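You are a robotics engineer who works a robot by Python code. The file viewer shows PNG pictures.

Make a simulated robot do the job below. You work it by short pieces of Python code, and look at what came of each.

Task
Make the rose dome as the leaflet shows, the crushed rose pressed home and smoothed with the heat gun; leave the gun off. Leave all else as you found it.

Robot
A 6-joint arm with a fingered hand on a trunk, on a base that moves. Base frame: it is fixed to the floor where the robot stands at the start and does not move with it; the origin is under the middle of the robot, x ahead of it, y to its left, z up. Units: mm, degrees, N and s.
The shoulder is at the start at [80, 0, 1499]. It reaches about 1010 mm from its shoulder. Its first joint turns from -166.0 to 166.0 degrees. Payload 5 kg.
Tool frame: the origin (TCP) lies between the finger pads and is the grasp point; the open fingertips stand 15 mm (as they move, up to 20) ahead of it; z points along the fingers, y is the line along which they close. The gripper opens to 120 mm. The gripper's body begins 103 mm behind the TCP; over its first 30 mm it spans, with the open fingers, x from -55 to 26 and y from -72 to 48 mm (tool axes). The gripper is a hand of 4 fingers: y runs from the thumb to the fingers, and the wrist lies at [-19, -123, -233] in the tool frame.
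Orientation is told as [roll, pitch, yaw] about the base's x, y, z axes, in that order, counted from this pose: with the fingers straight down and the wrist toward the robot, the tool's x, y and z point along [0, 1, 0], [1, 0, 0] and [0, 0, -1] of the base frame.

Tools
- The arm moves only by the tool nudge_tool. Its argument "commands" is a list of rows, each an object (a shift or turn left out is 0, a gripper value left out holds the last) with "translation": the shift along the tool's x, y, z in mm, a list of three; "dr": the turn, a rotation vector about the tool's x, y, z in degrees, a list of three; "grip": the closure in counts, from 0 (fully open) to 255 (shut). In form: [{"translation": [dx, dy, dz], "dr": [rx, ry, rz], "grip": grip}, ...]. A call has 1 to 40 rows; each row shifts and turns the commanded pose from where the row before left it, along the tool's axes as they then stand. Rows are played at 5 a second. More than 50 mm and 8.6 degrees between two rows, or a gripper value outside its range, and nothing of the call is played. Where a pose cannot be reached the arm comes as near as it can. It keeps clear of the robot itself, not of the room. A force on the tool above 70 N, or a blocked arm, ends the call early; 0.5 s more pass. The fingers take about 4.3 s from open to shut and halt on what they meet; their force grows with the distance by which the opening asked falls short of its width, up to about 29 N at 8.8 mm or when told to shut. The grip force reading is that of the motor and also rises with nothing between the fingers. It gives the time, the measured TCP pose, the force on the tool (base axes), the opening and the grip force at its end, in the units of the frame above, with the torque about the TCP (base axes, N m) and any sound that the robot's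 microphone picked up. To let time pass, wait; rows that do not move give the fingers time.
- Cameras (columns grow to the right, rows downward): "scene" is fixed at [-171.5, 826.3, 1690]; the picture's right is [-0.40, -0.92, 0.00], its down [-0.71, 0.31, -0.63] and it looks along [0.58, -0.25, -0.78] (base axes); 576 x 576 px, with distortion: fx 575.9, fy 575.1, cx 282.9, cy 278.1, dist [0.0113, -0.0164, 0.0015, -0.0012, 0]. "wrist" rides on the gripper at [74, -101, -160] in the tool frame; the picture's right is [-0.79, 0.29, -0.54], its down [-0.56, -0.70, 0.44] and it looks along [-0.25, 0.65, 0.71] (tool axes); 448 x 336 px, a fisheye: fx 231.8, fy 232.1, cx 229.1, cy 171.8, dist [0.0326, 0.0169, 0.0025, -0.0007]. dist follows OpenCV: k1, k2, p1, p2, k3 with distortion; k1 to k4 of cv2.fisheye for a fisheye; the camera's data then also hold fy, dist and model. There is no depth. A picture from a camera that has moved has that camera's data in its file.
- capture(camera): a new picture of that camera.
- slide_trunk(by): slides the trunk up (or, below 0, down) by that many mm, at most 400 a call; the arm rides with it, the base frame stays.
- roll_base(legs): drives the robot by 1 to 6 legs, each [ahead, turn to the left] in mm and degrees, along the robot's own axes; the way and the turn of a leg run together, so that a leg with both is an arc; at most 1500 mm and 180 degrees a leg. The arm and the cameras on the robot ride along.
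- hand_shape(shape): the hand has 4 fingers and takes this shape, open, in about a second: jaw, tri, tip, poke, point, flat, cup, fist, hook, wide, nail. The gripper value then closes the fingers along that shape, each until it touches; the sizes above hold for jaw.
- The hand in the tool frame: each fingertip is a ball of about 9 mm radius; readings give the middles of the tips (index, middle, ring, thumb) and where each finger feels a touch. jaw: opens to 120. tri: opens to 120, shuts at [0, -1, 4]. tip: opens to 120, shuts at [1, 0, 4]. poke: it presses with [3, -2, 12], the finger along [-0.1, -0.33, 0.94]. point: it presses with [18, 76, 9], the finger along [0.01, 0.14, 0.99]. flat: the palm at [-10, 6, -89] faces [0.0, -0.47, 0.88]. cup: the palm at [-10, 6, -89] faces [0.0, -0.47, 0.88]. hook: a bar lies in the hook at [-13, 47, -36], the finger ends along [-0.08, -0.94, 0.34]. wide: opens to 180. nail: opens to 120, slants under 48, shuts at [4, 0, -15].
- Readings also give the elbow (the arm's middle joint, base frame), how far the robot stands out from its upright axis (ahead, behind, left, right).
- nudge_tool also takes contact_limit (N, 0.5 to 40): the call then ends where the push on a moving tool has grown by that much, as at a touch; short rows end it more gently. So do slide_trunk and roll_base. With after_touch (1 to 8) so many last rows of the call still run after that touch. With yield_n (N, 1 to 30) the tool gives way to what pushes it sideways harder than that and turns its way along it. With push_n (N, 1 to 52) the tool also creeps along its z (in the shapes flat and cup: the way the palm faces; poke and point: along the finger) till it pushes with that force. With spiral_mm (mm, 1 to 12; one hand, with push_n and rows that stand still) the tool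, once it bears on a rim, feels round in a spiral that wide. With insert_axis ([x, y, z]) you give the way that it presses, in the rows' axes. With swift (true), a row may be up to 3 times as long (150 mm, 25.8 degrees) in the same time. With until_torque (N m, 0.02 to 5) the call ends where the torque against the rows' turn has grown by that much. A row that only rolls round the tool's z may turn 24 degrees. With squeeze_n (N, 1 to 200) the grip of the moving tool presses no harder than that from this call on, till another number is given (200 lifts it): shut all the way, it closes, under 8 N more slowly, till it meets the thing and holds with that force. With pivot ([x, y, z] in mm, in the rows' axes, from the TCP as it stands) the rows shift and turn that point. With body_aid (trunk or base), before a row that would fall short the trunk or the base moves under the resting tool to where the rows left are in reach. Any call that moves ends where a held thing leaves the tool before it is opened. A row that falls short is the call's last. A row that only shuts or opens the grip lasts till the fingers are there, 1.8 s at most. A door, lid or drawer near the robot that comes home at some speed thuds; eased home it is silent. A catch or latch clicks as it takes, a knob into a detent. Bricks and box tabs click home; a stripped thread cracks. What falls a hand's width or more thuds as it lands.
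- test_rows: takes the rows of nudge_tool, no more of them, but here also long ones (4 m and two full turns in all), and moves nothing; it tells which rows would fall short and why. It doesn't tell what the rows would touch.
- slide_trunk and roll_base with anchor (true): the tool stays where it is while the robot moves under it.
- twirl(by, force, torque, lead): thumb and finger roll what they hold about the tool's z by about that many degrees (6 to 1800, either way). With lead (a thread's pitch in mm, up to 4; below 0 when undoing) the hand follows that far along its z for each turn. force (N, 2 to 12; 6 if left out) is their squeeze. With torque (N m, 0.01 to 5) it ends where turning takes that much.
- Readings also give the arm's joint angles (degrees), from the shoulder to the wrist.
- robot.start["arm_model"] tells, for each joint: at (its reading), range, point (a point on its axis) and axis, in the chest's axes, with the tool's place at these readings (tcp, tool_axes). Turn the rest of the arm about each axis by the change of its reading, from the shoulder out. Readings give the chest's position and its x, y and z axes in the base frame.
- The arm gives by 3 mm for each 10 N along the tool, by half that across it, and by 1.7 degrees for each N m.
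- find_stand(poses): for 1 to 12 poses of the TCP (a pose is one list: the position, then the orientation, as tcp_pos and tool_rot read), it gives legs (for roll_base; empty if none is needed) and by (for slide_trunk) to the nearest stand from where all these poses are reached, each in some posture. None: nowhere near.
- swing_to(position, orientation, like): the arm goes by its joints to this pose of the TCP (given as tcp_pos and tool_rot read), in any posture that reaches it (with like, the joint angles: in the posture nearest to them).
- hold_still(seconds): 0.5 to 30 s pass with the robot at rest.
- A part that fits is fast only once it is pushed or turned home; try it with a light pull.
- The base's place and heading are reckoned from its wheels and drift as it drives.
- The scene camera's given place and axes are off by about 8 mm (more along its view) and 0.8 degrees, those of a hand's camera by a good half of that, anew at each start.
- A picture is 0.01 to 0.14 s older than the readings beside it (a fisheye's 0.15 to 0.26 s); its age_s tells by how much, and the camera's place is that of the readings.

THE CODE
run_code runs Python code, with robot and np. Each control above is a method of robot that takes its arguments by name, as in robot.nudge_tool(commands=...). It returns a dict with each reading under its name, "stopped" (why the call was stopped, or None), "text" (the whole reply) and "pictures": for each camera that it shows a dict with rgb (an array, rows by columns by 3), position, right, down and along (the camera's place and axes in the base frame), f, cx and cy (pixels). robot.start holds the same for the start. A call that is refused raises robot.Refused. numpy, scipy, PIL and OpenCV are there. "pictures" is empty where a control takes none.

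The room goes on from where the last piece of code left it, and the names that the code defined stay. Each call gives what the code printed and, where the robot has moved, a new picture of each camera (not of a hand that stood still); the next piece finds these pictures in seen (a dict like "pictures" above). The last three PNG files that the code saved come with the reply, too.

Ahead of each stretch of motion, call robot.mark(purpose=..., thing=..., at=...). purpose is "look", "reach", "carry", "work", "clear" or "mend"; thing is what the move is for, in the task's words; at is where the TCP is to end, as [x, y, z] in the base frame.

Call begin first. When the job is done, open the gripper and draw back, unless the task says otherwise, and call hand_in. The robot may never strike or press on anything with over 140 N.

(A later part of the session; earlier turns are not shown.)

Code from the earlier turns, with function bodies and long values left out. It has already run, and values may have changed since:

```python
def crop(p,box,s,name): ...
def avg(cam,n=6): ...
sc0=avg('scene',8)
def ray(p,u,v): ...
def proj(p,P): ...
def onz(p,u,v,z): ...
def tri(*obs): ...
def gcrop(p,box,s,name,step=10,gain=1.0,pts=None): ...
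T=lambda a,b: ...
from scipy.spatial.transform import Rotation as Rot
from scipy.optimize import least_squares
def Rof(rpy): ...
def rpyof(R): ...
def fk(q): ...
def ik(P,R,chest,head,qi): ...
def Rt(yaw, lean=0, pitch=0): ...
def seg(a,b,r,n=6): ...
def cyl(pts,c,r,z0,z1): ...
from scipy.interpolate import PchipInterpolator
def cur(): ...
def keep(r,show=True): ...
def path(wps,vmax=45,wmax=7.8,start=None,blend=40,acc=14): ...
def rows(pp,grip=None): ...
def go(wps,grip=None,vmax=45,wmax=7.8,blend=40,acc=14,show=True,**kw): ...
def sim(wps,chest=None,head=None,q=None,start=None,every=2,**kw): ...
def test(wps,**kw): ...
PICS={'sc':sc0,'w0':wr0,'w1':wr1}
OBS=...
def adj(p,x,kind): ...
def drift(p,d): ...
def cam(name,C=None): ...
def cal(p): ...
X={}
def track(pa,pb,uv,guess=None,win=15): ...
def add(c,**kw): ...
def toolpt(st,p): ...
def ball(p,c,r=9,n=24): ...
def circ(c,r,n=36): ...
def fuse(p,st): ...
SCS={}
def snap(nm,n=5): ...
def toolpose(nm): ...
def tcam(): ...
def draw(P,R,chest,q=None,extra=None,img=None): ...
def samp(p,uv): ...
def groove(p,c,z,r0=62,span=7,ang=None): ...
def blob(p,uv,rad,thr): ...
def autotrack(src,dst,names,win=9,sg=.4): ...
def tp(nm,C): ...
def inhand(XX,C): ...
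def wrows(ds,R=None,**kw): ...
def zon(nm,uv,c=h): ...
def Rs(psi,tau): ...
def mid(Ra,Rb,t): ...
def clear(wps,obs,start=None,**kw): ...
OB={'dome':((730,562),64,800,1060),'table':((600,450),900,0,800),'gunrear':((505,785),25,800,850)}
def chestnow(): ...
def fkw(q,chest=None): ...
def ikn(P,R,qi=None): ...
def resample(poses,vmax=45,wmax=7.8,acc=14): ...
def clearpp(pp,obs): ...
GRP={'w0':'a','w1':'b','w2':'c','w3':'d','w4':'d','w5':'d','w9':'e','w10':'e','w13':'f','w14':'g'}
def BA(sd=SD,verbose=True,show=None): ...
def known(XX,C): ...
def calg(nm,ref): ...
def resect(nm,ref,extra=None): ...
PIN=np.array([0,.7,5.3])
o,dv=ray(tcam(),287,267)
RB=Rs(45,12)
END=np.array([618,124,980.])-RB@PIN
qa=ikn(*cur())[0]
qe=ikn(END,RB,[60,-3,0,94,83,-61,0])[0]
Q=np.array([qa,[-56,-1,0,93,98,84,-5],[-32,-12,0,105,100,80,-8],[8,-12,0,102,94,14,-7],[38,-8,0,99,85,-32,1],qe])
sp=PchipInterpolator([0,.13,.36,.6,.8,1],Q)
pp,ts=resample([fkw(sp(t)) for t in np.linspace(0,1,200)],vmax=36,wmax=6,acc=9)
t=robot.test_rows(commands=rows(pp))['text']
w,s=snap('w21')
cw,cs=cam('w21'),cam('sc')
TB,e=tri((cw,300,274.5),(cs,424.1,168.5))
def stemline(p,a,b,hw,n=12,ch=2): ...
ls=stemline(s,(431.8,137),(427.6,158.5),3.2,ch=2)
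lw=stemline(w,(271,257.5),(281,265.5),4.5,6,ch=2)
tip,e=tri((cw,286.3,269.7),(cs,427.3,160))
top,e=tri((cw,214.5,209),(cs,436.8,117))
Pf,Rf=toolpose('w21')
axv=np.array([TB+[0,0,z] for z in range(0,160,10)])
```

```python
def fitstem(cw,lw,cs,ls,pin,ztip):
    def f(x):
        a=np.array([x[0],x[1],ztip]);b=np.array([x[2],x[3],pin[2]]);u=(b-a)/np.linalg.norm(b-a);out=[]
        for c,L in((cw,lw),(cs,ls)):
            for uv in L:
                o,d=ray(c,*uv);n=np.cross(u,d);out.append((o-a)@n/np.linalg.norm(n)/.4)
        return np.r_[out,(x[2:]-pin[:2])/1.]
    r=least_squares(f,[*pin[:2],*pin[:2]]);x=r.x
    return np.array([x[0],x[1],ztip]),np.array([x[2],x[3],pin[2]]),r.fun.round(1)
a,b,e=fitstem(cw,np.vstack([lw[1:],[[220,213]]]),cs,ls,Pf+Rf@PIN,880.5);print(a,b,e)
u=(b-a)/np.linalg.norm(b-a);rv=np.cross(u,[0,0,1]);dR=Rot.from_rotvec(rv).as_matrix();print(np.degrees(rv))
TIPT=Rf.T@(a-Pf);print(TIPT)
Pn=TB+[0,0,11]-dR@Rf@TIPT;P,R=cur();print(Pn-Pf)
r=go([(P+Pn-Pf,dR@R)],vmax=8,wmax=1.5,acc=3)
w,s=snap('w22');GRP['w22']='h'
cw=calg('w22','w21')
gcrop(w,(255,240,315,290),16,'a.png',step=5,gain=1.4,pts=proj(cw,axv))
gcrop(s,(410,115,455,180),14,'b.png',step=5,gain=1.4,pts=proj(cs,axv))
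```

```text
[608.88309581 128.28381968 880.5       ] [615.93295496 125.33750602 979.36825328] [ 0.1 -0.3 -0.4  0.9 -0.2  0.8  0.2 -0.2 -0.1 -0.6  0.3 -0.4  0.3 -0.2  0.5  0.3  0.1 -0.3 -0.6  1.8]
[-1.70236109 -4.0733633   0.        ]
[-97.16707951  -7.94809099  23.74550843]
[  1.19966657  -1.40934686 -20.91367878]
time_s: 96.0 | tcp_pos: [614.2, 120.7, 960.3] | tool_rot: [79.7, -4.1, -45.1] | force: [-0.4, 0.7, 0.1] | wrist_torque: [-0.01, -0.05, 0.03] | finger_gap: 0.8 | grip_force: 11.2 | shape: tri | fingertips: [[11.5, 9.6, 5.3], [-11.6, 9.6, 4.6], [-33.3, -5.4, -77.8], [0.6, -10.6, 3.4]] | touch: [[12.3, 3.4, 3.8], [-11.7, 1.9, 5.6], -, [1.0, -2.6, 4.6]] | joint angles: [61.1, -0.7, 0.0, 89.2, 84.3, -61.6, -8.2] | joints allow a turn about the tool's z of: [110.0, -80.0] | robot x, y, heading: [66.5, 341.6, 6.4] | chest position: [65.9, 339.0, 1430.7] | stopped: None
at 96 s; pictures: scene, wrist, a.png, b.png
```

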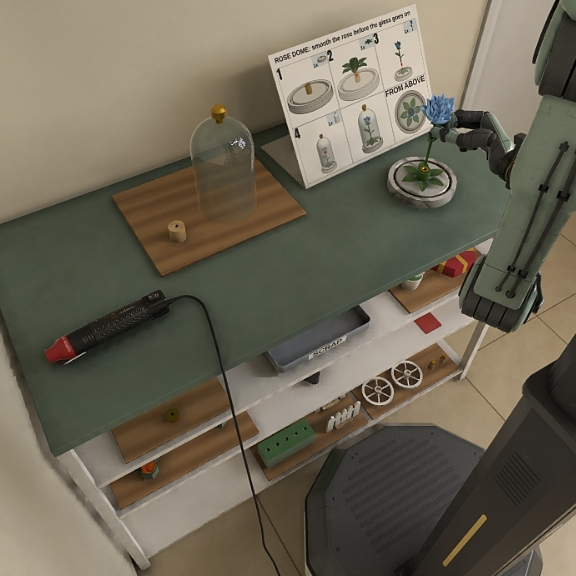

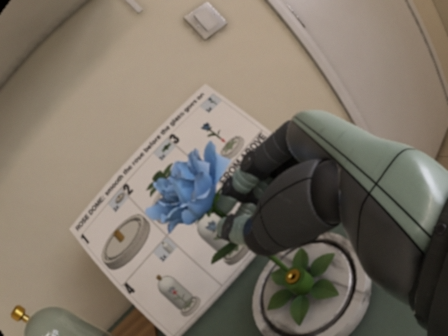

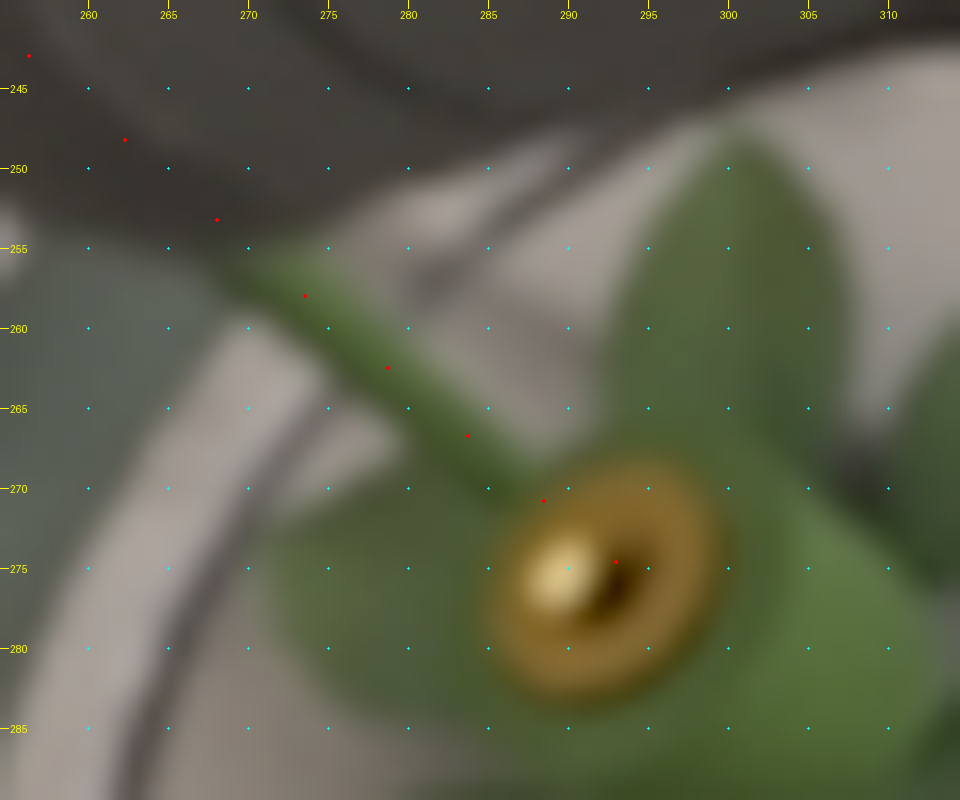

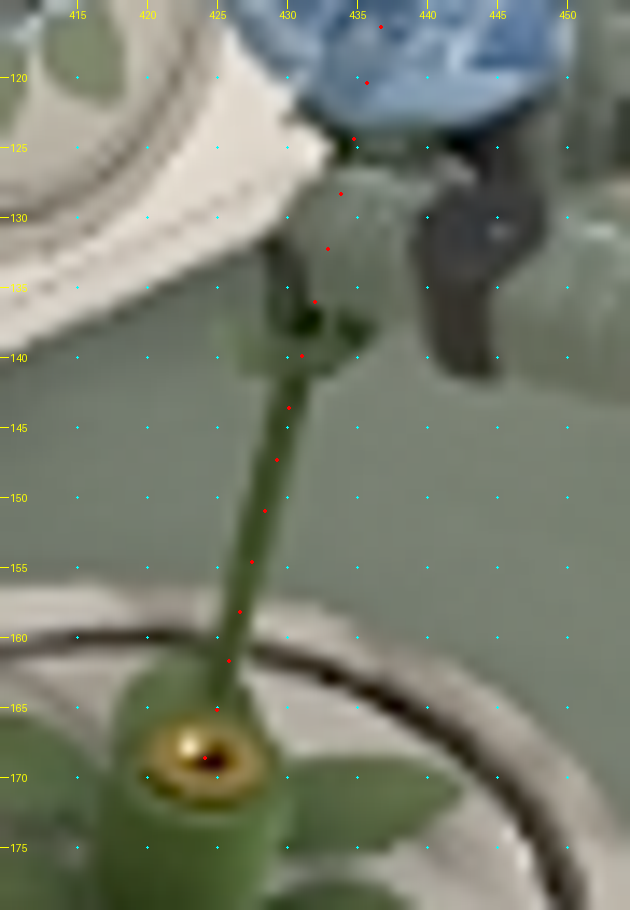

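```python
X['tube']=TB
add('w22',tube=(292.4,275.6,.1));autotrack('w21','w22',['d4','r4','lTL','lTR'],win=13)
resect('w22','w21');cw=cam('w22');Pf,Rf=toolpose('w22')
ls=stemline(s,(429.8,144),(426.6,156),3.2,8);lw=stemline(w,(273,259),(281,265.5),4.5,5)
a,b,e=fitstem(cw,np.vstack([lw,[[220,213]]]),cs,ls,Pf+Rf@PIN,859);print(a,b,e)
c=TB-a;c[2]=0;print(c)
assert np.linalg.norm(c)<2.5
r=keep(robot.nudge_tool(commands=wrows([c+[0,0,-2],(0,0,-3),(0,0,-3)]+[(0,0,-1.5)]*22,Rf),contact_limit=3))
w,s=snap('w23');GRP['w23']='h'
gcrop(w,(150,140,340,320),5.5,'a.png',step=10,gain=1.4)
gcrop(s,(400,100,465,195),10,'b.png',step=5,gain=1.4,pts=proj(cs,axv))
```

```text
d4 [159.4 276.3] [158.5 277.2]
r4 [175.  291.3] [174.2 291.8]
lTL [ 70.2 226.8] [ 68.9 228.8]
lTR [206.   82.8] [204.5  83.3]
resect [ 1.3  -0.53  0.02  0.13  0.19  0.17] 2.2
[618.5201115  123.43528492 859.        ] [617.77548945 123.9420675  958.69472775] [ 0.3 -0.1  0.3  0.2 -0.5  0.7 -0.2 -0.2  0.  -0.   0.2 -0.1  0.1  0.1 -0.6  1.8]
[-1.3201115   0.46471508  0.        ]
time_s: 101.4 | tcp_pos: [612.7, 119.5, 923.6] | tool_rot: [79.6, -4.0, -45.2] | force: [0.5, 0.2, 0.3] | wrist_torque: [0.01, 0.03, 0.01] | finger_gap: 0.7 | grip_force: 14.8 | shape: tri | fingertips: [[11.5, 9.7, 3.7], [-11.4, 8.9, 3.2], [-33.3, -5.4, -77.8], [0.8, -9.1, 2.8]] | touch: [[11.5, 2.0, 4.5], [-10.4, 3.5, 6.5], -, [0.7, -3.4, 5.3]] | joint angles: [61.2, 0.2, 0.0, 81.8, 87.7, -61.3, -15.4] | joints allow a turn about the tool's z of: [120.0, -60.0] | robot x, y, heading: [66.5, 341.6, 6.4] | chest position: [65.6, 339.1, 1430.7] | heard: snap | stopped in row 24: the force on the tool changed by as much as was asked; the commanded pose now lies on the row's line, as far along as the tool got | stopped: stopped in row 24: the force on the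 tool changed by as much as was asked; the commanded pose now lies on the row's line, as far along as the tool got
at 101 s; pictures: scene, wrist, a.png, b.png
```

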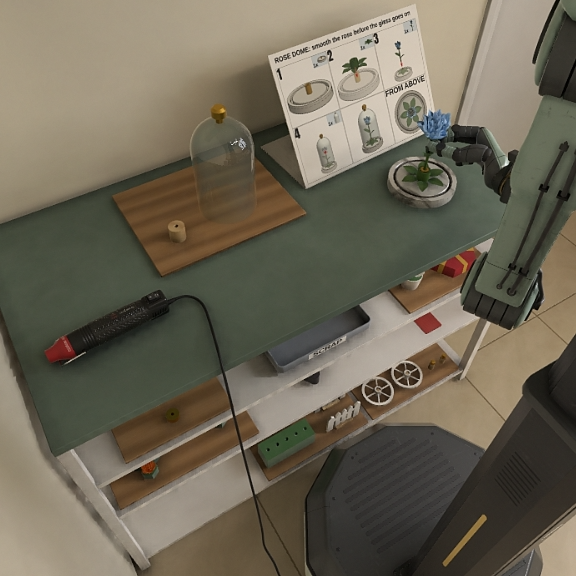

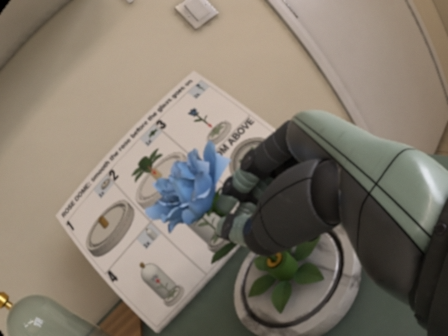

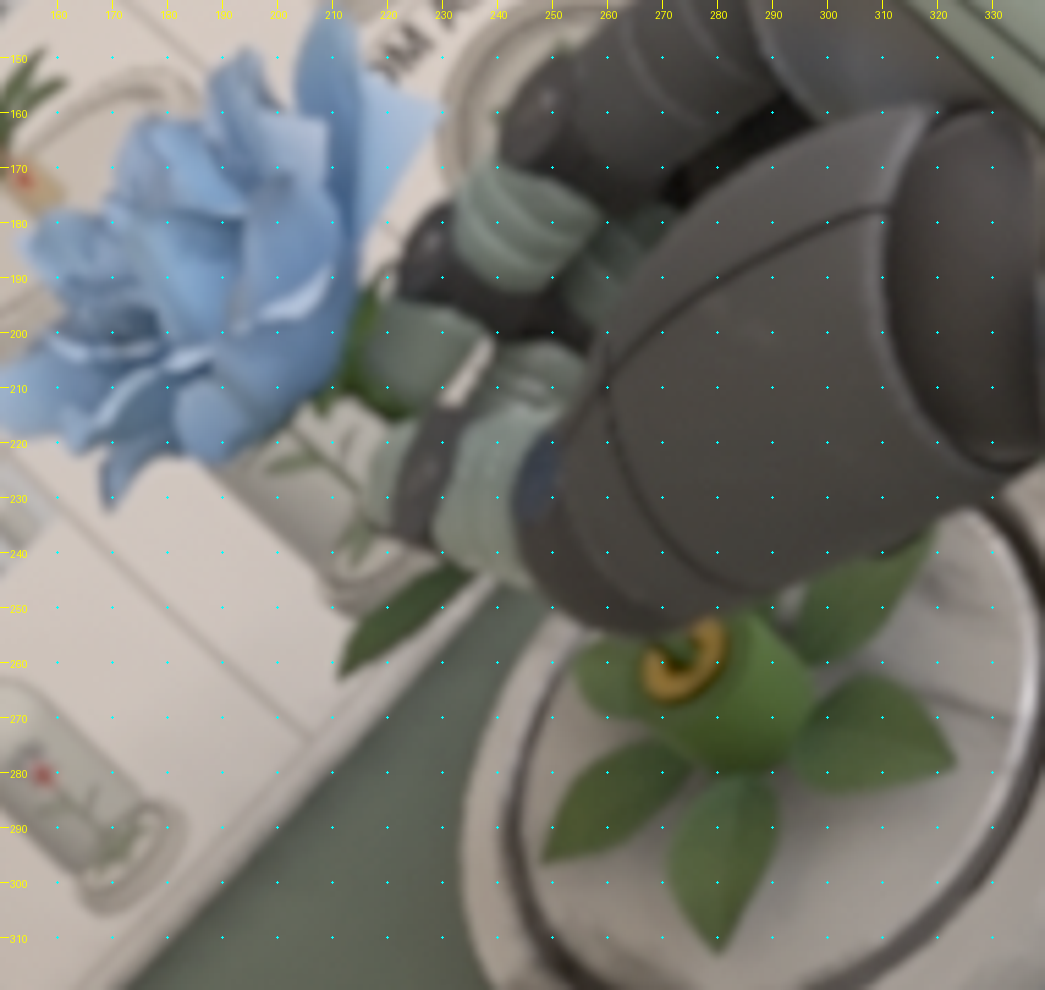

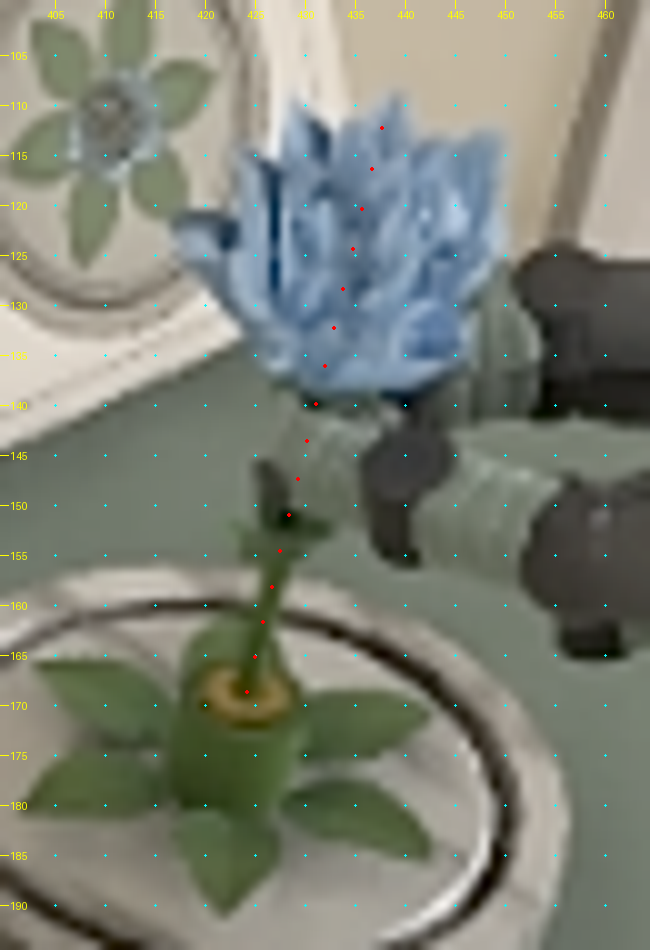

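```python
robot.mark(purpose="work",thing="crushed rose",at=[613,120,921])
r=keep(robot.nudge_tool(commands=wrows([(0,0,-.8)]*8,Rf),contact_limit=9))
r=keep(robot.hold_still(seconds=0.6))
w,s=snap('w24');GRP['w24']='h'
gcrop(w,(150,140,340,320),5.5,'a.png',step=10,gain=1.4)
print('bloom shift in scene',np.array(track(SCS['w23'],s,(434,124),win=21))-(434,124))
```

```text
time_s: 103.4 | tcp_pos: [612.5, 119.8, 922.4] | tool_rot: [79.9, -4.2, -45.1] | force: [-1.3, 1.5, 4.0] | wrist_torque: [-0.01, 0.02, 0.05] | finger_gap: 1.7 | grip_force: 16.1 | shape: tri | fingertips: [[10.0, 8.4, 3.9], [-11.4, 8.9, 3.2], [-33.3, -5.4, -77.8], [0.8, -9.1, 2.8]] | touch: [[9.9, 1.6, 4.2], [-9.9, 1.7, 5.9], -, [1.7, -2.7, 5.6]] | joint angles: [61.3, 0.4, 0.0, 81.1, 88.3, -61.4, -16.2] | joints allow a turn about the tool's z of: [120.0, -60.0] | robot x, y, heading: [66.4, 341.6, 6.4] | chest position: [65.1, 339.4, 1430.7] | stopped in row 8: the force on the tool changed by as much as was asked; the commanded pose now lies on the row's line, as far along as the tool got | stopped: stopped in row 8: the force on the tool changed by as much as was asked; the commanded pose now lies on the row's line, as far along as the tool got
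time_s: 104.0 | tcp_pos: [612.5, 119.8, 922.4] | tool_rot: [80.0, -4.3, -45.0] | force: [-2.2, 0.6, 3.3] | mean force: [-1.56, 0.68, 3.04] | wrist_torque: [-0.04, 0.0, 0.02] | finger_gap: 1.7 | grip_force: 16.2 | shape: tri | fingertips: [[10.0, 8.4, 3.9], [-11.4, 8.9, 3.2], [-33.3, -5.4, -77.8], [0.8, -9.1, 2.8]] | touch: [[9.6, 1.9, 5.4], [-10.0, 2.4, 6.2], -, [2.4, -3.0, 5.3]] | joint angles: [61.3, 0.4, 0.0, 81.1, 88.3, -61.4, -16.2] | robot x, y, heading: [66.5, 341.6, 6.4] | chest position: [65.2, 339.3, 1430.7] | stopped: None
bloom shift in scene [-0.01  0.01]
at 104 s; pictures: scene, wrist, a.png
```

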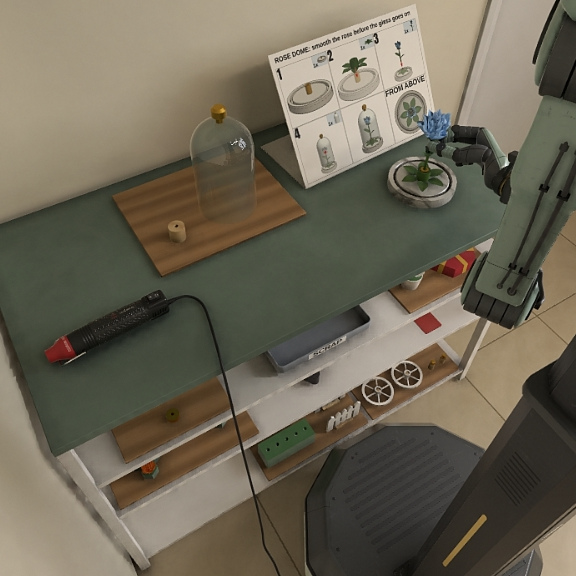

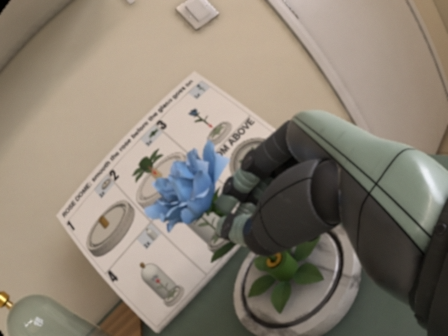

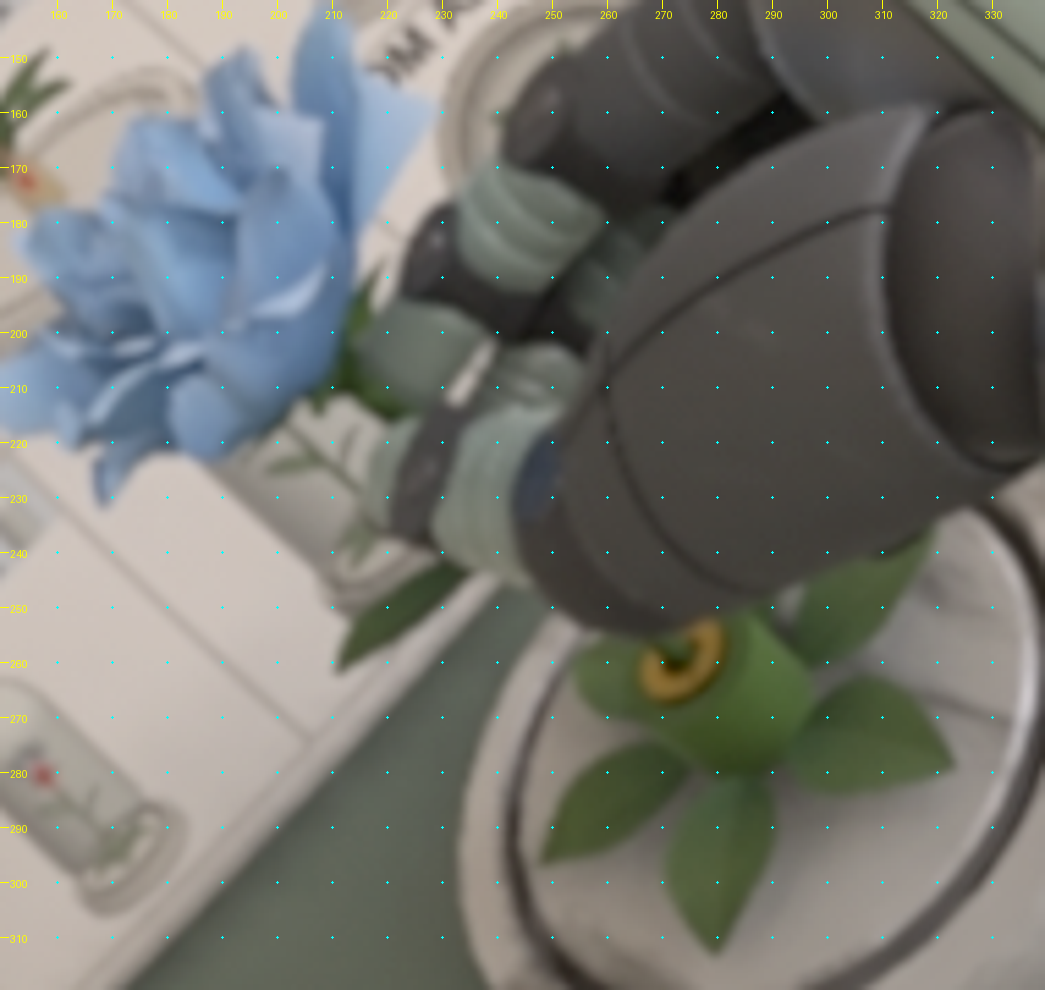

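```python
r=keep(robot.nudge_tool(commands=wrows([(0,0,.6)]*4+[(0,0,0)]*3,Rf),contact_limit=6))
w,s=snap('w25');GRP['w25']='h'
print('bloom shift in scene',np.array(track(SCS['w23'],s,(434,124),win=21))-(434,124),'base',np.array(track(sc0,s,(395,180),win=15))-(395,180))
print('bloom in hand',np.array(track(PICS['w24'],w,(190,185),win=31))-(190,185))
```

```text
time_s: 105.5 | tcp_pos: [611.4, 121.3, 923.4] | tool_rot: [79.7, -4.2, -45.1] | force: [-0.6, -0.4, -0.9] | mean force: [-1.02, 0.38, -0.74] | wrist_torque: [-0.01, 0.0, 0.01] | finger_gap: 1.0 | grip_force: 10.7 | shape: tri | fingertips: [[10.7, 9.0, 4.0], [-11.4, 8.9, 3.2], [-33.3, -5.4, -77.8], [0.2, -9.8, 2.8]] | touch: [[12.3, 2.7, 4.7], [-10.1, 2.1, 7.2], -, [0.1, -3.5, 6.0]] | joint angles: [61.3, 0.2, 0.0, 81.6, 88.1, -61.4, -15.8] | joints allow a turn about the tool's z of: [120.0, -60.0] | robot x, y, heading: [66.5, 341.6, 6.4] | chest position: [65.9, 339.0, 1430.7] | stopped: None
bloom shift in scene [-0.01  0.07] base [-0.18 -0.02]
bloom in hand [0.75 0.83]
at 106 s; pictures: scene, wrist
```

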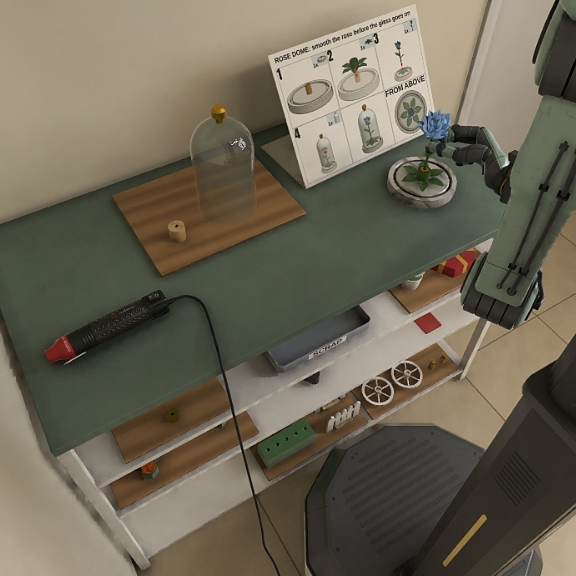

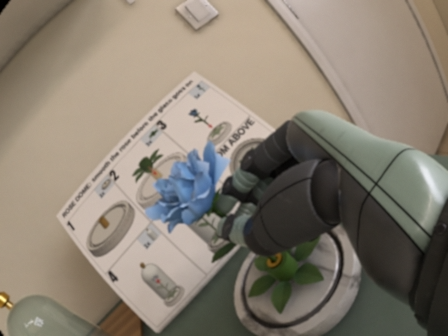

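```python
r=keep(robot.nudge_tool(commands=wrows([(0,0,.6)]*3+[(0,0,0)]*4,Rf),contact_limit=5))
w,s=snap('w26');GRP['w26']='h'
print('bloom shift in scene',np.array(track(SCS['w23'],s,(434,124),win=21))-(434,124),'base',np.array(track(SCS['w25'],s,(395,180),win=15))-(395,180),np.array(track(SCS['w25'],s,(447,190),win=15))-(447,190))
print('bloom in hand',np.array(track(PICS['w24'],w,(190,185),win=31))-(190,185))
```

```text
time_s: 107.1 | tcp_pos: [610.3, 120.1, 926.5] | tool_rot: [79.7, -4.2, -45.1] | force: [0.1, 0.0, -0.2] | mean force: [-0.11, -0.26, -0.55] | wrist_torque: [-0.01, 0.07, 0.03] | finger_gap: 1.0 | grip_force: 11.5 | shape: tri | fingertips: [[12.3, 8.8, 4.0], [-11.4, 8.9, 3.2], [-33.3, -5.4, -77.8], [0.2, -9.8, 2.8]] | touch: [[12.7, 1.4, 4.5], [-10.3, 2.9, 6.7], -, [1.4, -1.5, 5.7]] | joint angles: [61.3, 0.2, 0.0, 82.0, 87.9, -61.4, -15.4] | joints allow a turn about the tool's z of: [120.0, -60.0] | robot x, y, heading: [66.5, 341.6, 6.4] | chest position: [65.9, 339.0, 1430.7] | heard: pop | stopped: None
bloom shift in scene [ 0.2  -0.82] base [0.   0.01] [-0.01  0.01]
bloom in hand [0.43 0.89]
at 107 s; pictures: scene, wrist
```

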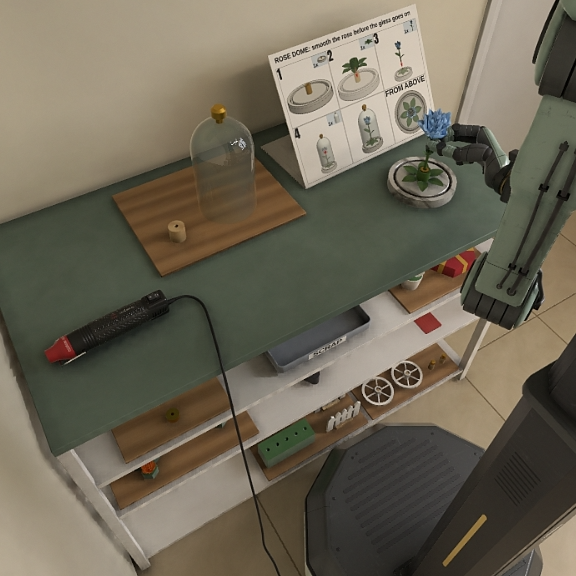

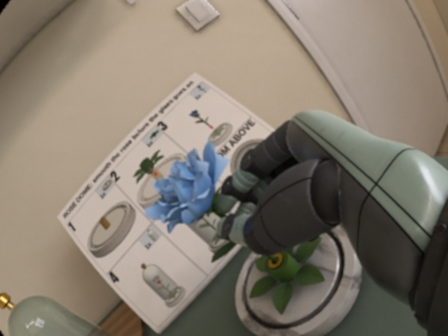

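```python
robot.mark(purpose="mend",thing="crushed rose",at=[612,120,952])
r=keep(robot.nudge_tool(commands=wrows([(0,0,z) for z in (2,4,5,5,5,4,2)],Rf)))
w,s=snap('w27');GRP['w27']='h'
cw=calg('w27','w22')
gcrop(w,(255,240,315,290),16,'a.png',step=5,gain=1.4,pts=proj(cw,axv))
gcrop(s,(410,115,455,180),14,'b.png',step=5,gain=1.4,pts=proj(cs,axv))
```

```text
time_s: 108.8 | tcp_pos: [611.4, 121.2, 953.6] | tool_rot: [79.7, -4.2, -45.1] | force: [0.3, -0.1, -0.4] | wrist_torque: [-0.01, -0.01, 0.0] | finger_gap: 1.1 | grip_force: 11.6 | shape: tri | fingertips: [[12.3, 8.8, 4.0], [-11.4, 8.9, 3.2], [-33.3, -5.4, -77.8], [0.2, -9.8, 2.8]] | touch: [[11.5, 2.4, 3.8], [-10.3, 3.2, 7.3], -, [0.9, -2.2, 5.6]] | joint angles: [61.3, -0.7, 0.0, 87.8, 85.3, -61.7, -9.9] | joints allow a turn about the tool's z of: [110.0, -80.0] | robot x, y, heading: [66.5, 341.6, 6.4] | chest position: [65.8, 339.0, 1430.7] | stopped: None
at 109 s; pictures: scene, wrist, a.png, b.png
```

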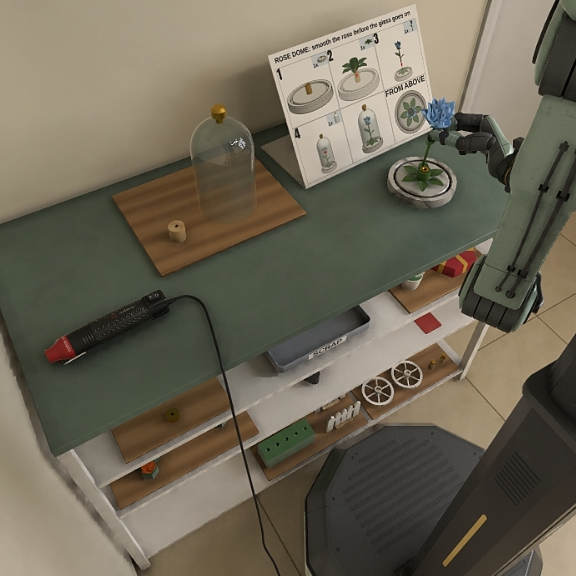

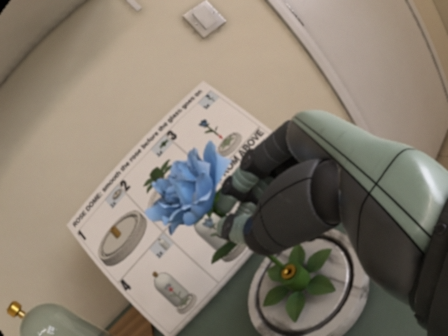

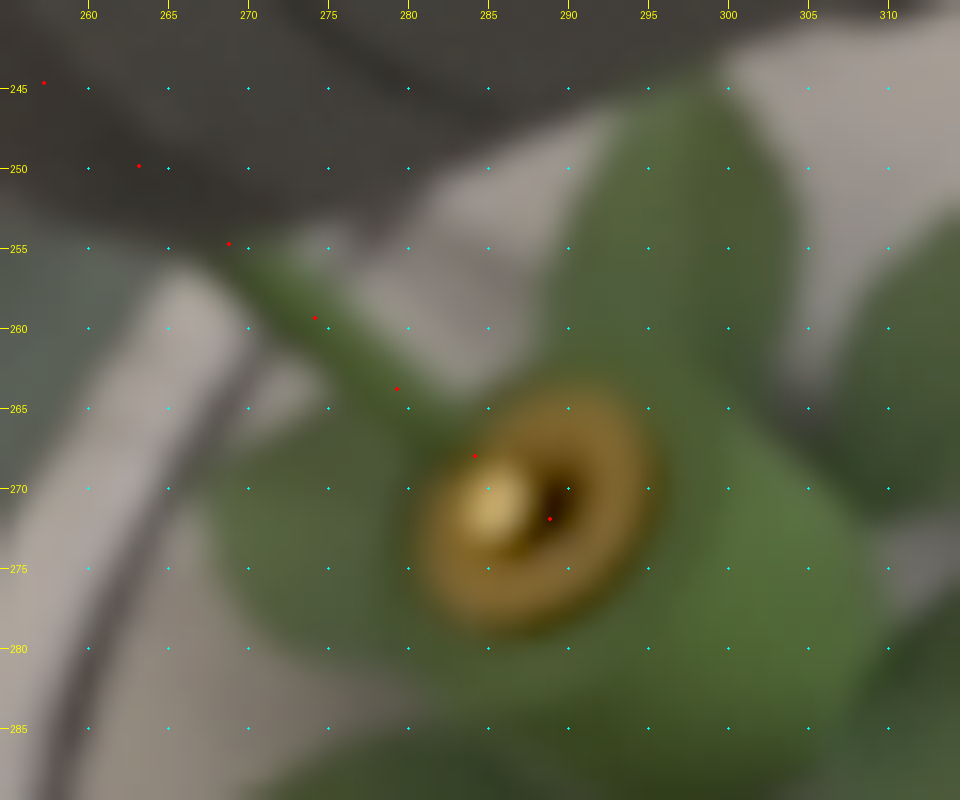

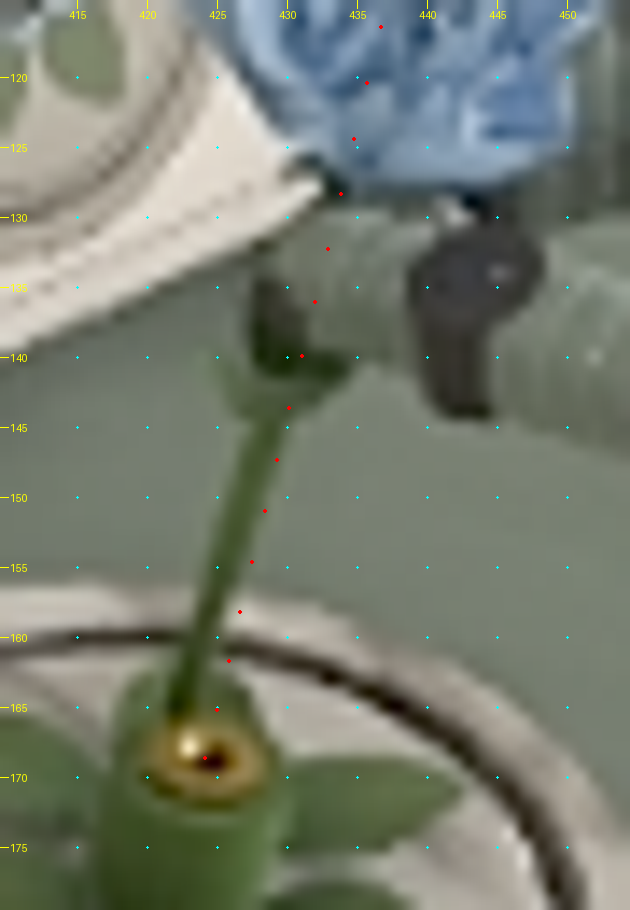

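```python
add('w27',tube=(288.3,271.1,.1));autotrack('w22','w27',['d4','r4','lTL','lTR'],win=13)
resect('w27','w22');cw=cam('w27');Pf,Rf=toolpose('w27')
ls=stemline(s,(427.8,147),(424.8,157),3.2,8);lw=stemline(w,(271,258),(277,263),4.5,4)
a,b,e=fitstem(cw,np.vstack([lw,[[220,213]]]),cs,ls,Pf+Rf@PIN,853);print(a,b,e)
u=(b-a)/np.linalg.norm(b-a);rv=np.cross(u,[0,0,1]);dR=Rot.from_rotvec(rv).as_matrix();print(np.degrees(rv))
TIPT=Rf.T@(a-Pf)
Pn=TB+[0,0,4.6]-dR@Rf@TIPT;P,R=cur();print(Pn-Pf)
assert np.linalg.norm(Pn-Pf)<4 and np.degrees(np.linalg.norm(rv))<6
r=go([(P+Pn-Pf,dR@R)],vmax=8,wmax=1.5,acc=3)
w,s=snap('w28');GRP['w28']='h'
cw=calg('w28','w27')
gcrop(w,(255,240,315,290),16,'a.png',step=5,gain=1.4,pts=proj(cw,axv))
gcrop(s,(410,115,455,180),14,'b.png',step=5,gain=1.4,pts=proj(cs,axv))
```

```text
d4 [156.6 273.6] [154.6 273.9]
r4 [172.1 288.8] [170.4 288.8]
lTL [ 68.2 224. ] [ 66.1 225. ]
lTR [204.2  80.7] [202.4  80.3]
resect [ 1.32 -0.14  0.42 -0.03  0.34  0.15] 1.4
[624.28880893 125.75010496 853.        ] [616.29048774 124.8467967  950.74319313] [ 0.6  0.3 -0.1 -0.6  0.5  0.1 -0.1  0.3  0.2  0.   0.1 -0.  -0.4 -0.   2. ]
[-0.52772111  4.67269384  0.        ]
[ 0.99040446 -0.93766096  0.71808463]
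time_s: 110.1 | tcp_pos: [612.2, 120.5, 953.9] | tool_rot: [76.1, -1.3, -44.9] | force: [0.1, -1.2, 0.1] | wrist_torque: [-0.02, -0.01, -0.06] | finger_gap: 0.3 | grip_force: 11.6 | shape: tri | fingertips: [[12.3, 8.8, 4.0], [-12.0, 7.7, 4.3], [-33.3, -5.4, -77.8], [0.0, -8.8, 2.9]] | touch: [[11.0, 1.6, 3.8], [-9.3, 2.7, 11.3], -, [1.9, -2.1, 5.9]] | joint angles: [61.0, -0.8, 0.0, 91.6, 77.8, -62.1, -3.2] | joints allow a turn about the tool's z of: [100.0, -90.0] | robot x, y, heading: [66.5, 341.6, 6.4] | chest position: [65.7, 339.1, 1430.7] | stopped: None
at 110 s; pictures: scene, wrist, a.png, b.png
```

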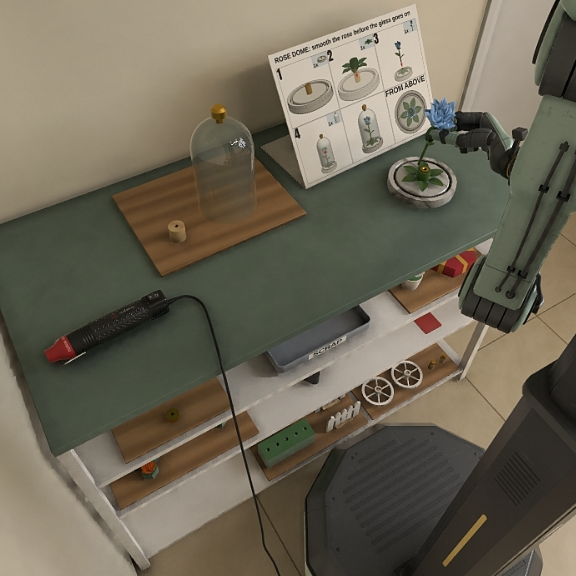

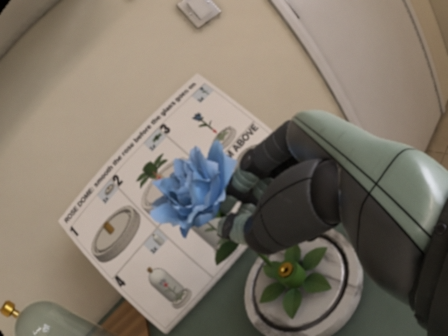

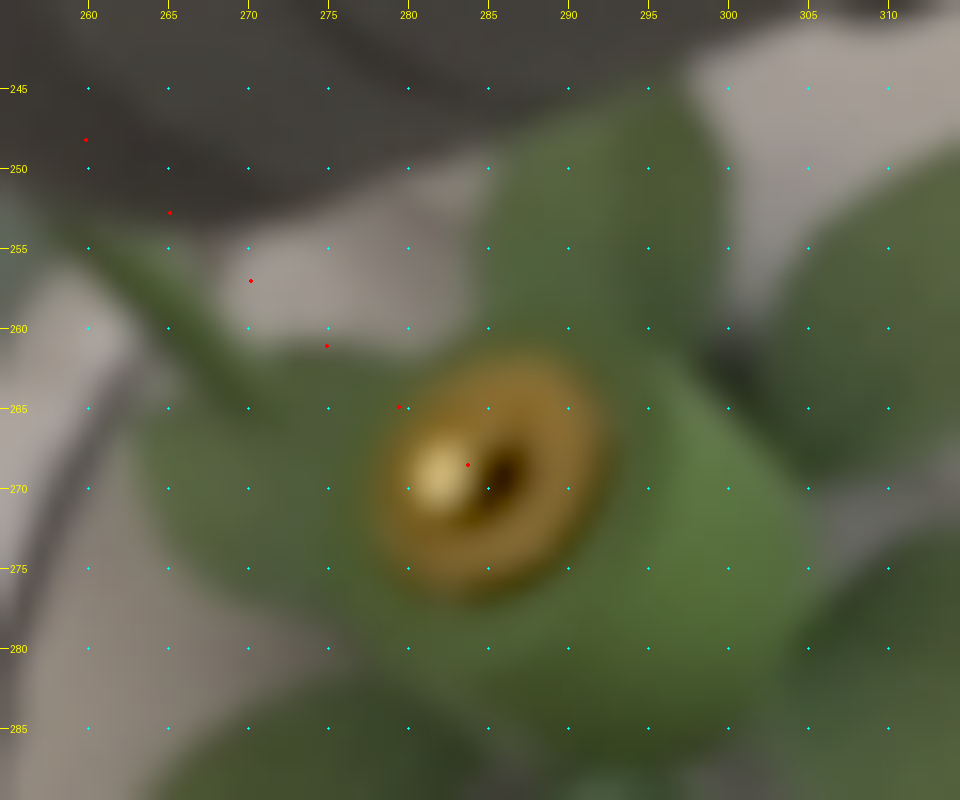

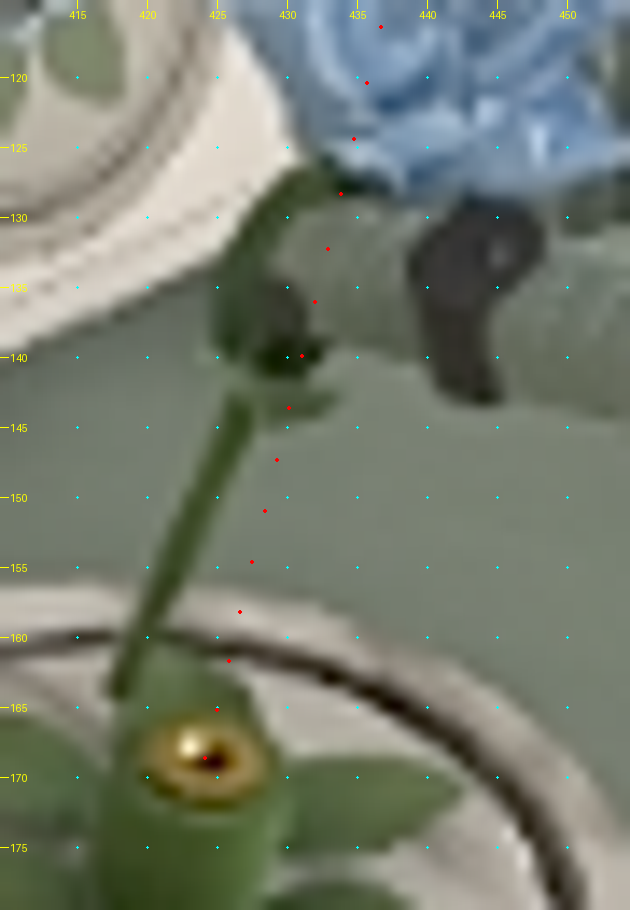

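```python
add('w28',tube=(285.2,269.3,.1));autotrack('w27','w28',['d4','r4','lTL','lTR'],win=13)
resect('w28','w27');cw=cam('w28');Pf,Rf=toolpose('w28')
ls=stemline(s,(425.2,147),(421.2,156.5),3.2,8);lw=np.array([[263,256.2],[265.5,259],[268,262]])
tip,e=tri((cw,270.7,265.2),(cs,417.8,164.2));print(tip,e)
a,b,e=fitstem(cw,lw,cs,ls,Pf+Rf@[0,.7,6.8],tip[2]);print(a,b,e,Rf.T@(a-Pf))
u=(b-a)/np.linalg.norm(b-a);rv=np.cross(u,[0,0,1]);dR=Rot.from_rotvec(rv).as_matrix();print(np.degrees(rv))
w2_=avg('wrist',3);print(np.array(track(w,w2_,(190,185),win=31))-(190,185))
gcrop(w,(150,140,340,320),5.5,'a.png',step=10,gain=1.4)
gcrop(s,(405,90,485,180),11,'b.png',step=5,gain=1.4,pts=ls)
```

```text
d4 [149.7 268.5] [149.2 269.6]
r4 [165.6 283.4] [165.2 284.2]
lTL [ 58.1 219.2] [ 57.6 220.9]
lTR [197.   71.6] [196.3  72.6]
resect [ 0.97 -0.34  0.09  0.15  0.06  0.22] 1.4
[631.2 133.6 854.7] [0.6, 0.6]
[631.30289661 133.15476136 854.7       ] [619.05181509 123.18261314 951.84833396] [-0.4 -0.2  0.5  0.2  0.2  0.   0.4  0.4  0.2 -0.3 -0.8  0.5  0.3] [-90.48263626   0.31747748  45.76989322]
[-5.80509426  7.13173144  0.        ]
[0.01 0.01]
at 110 s; pictures: a.png, b.png
```

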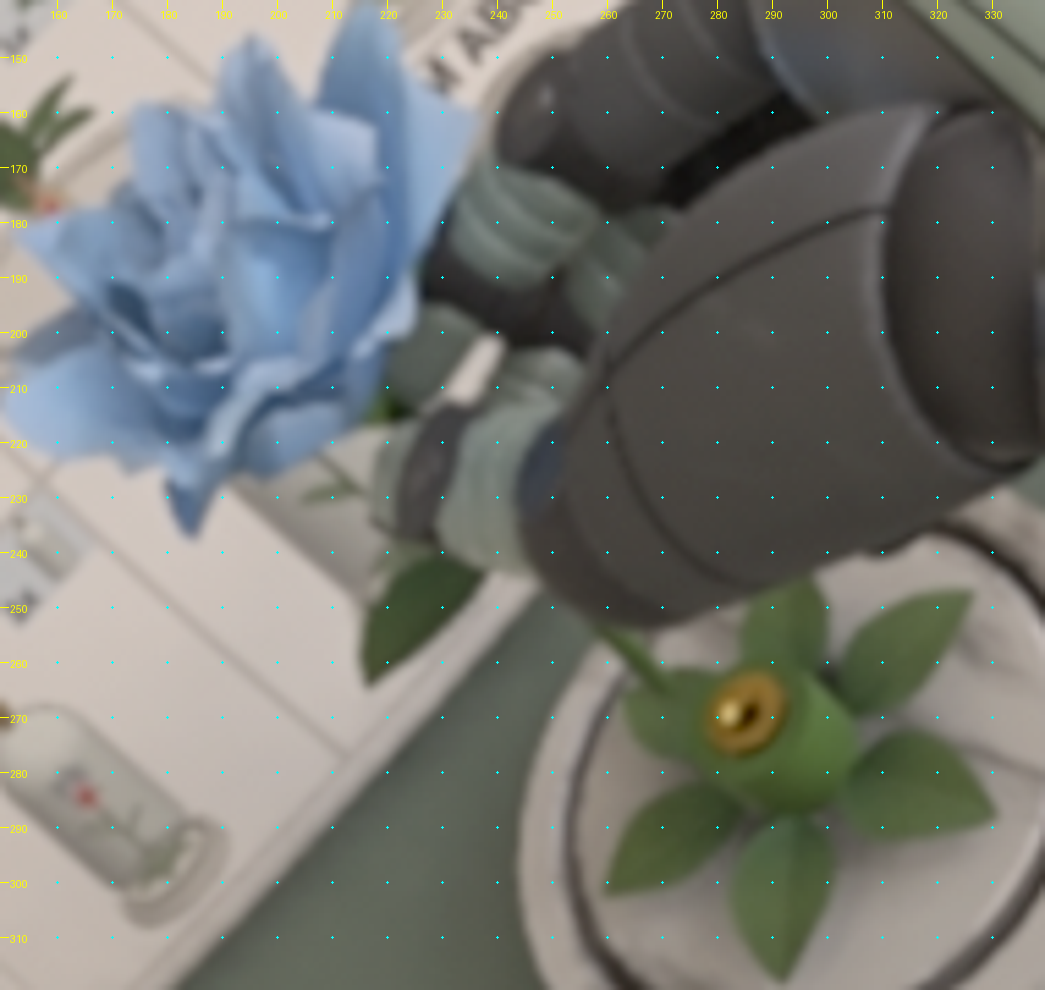

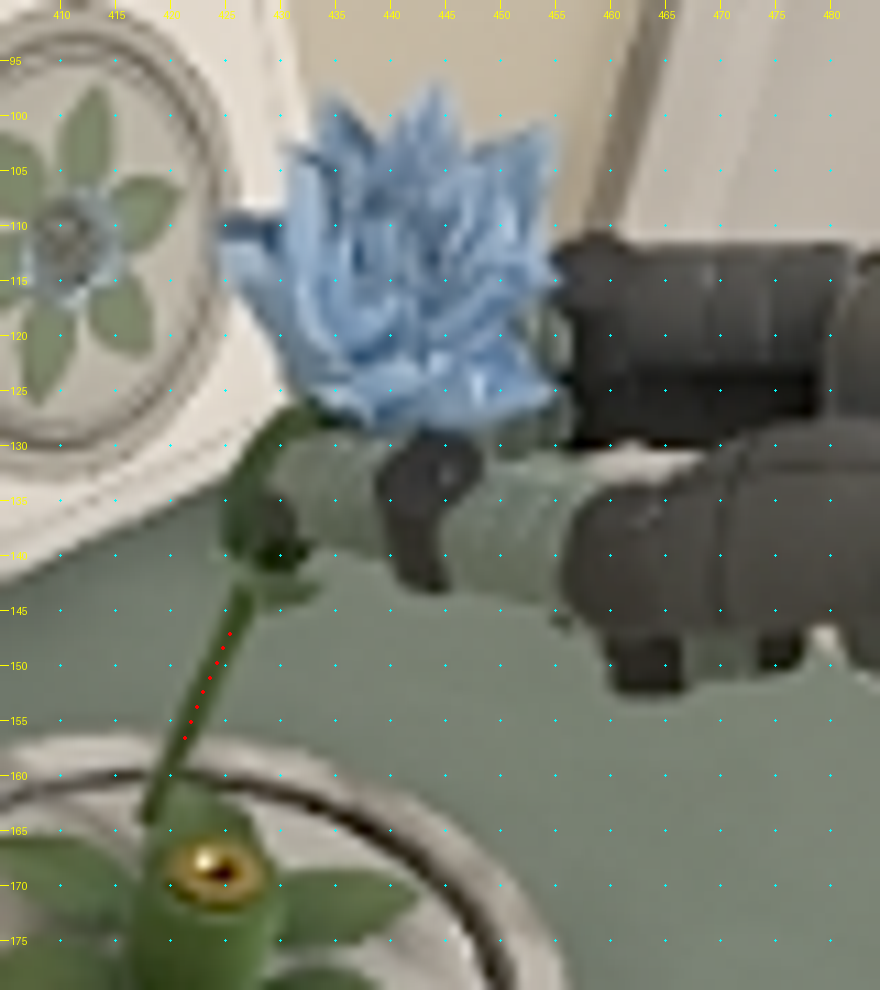

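```python
TIPT=Rf.T@(a-Pf)
Pn=TB+[0,0,4.5]-dR@Rf@TIPT;P,R=cur();print(Pn-Pf)
r=go([(P+Pn-Pf,dR@R)],vmax=10,wmax=5,acc=10,squeeze_n=9)
w,s=snap('w29',2);GRP['w29']='h'
cw=calg('w29','w28')
gcrop(w,(245,235,305,285),16,'a.png',step=5,gain=1.4,pts=proj(cw,axv))
gcrop(s,(410,115,455,180),14,'b.png',step=5,gain=1.4,pts=proj(cs,axv))
```

```text
[-1.63412893  0.89457927  0.60927553]
time_s: 110.9 | tcp_pos: [610.7, 120.7, 954.6] | tool_rot: [66.8, 0.0, -44.9] | force: [-0.6, 0.5, 0.4] | wrist_torque: [0.07, 0.03, 0.0] | finger_gap: 0.3 | grip_force: 9.0 | shape: tri | fingertips: [[11.0, 9.0, 3.8], [-12.0, 7.7, 4.3], [-33.3, -5.4, -77.8], [0.0, -8.8, 2.9]] | touch: [[9.8, 2.1, 4.4], [-8.6, 4.5, 11.1], -, [2.8, -1.9, 5.6]] | joint angles: [59.8, -1.5, 0.0, 98.9, 65.3, -63.6, 4.0] | joints allow a turn about the tool's z of: [90.0, -110.0] | robot x, y, heading: [66.5, 341.6, 6.4] | chest position: [65.9, 338.9, 1430.7] | stopped: None
at 111 s; pictures: scene, wrist, a.png, b.png
```

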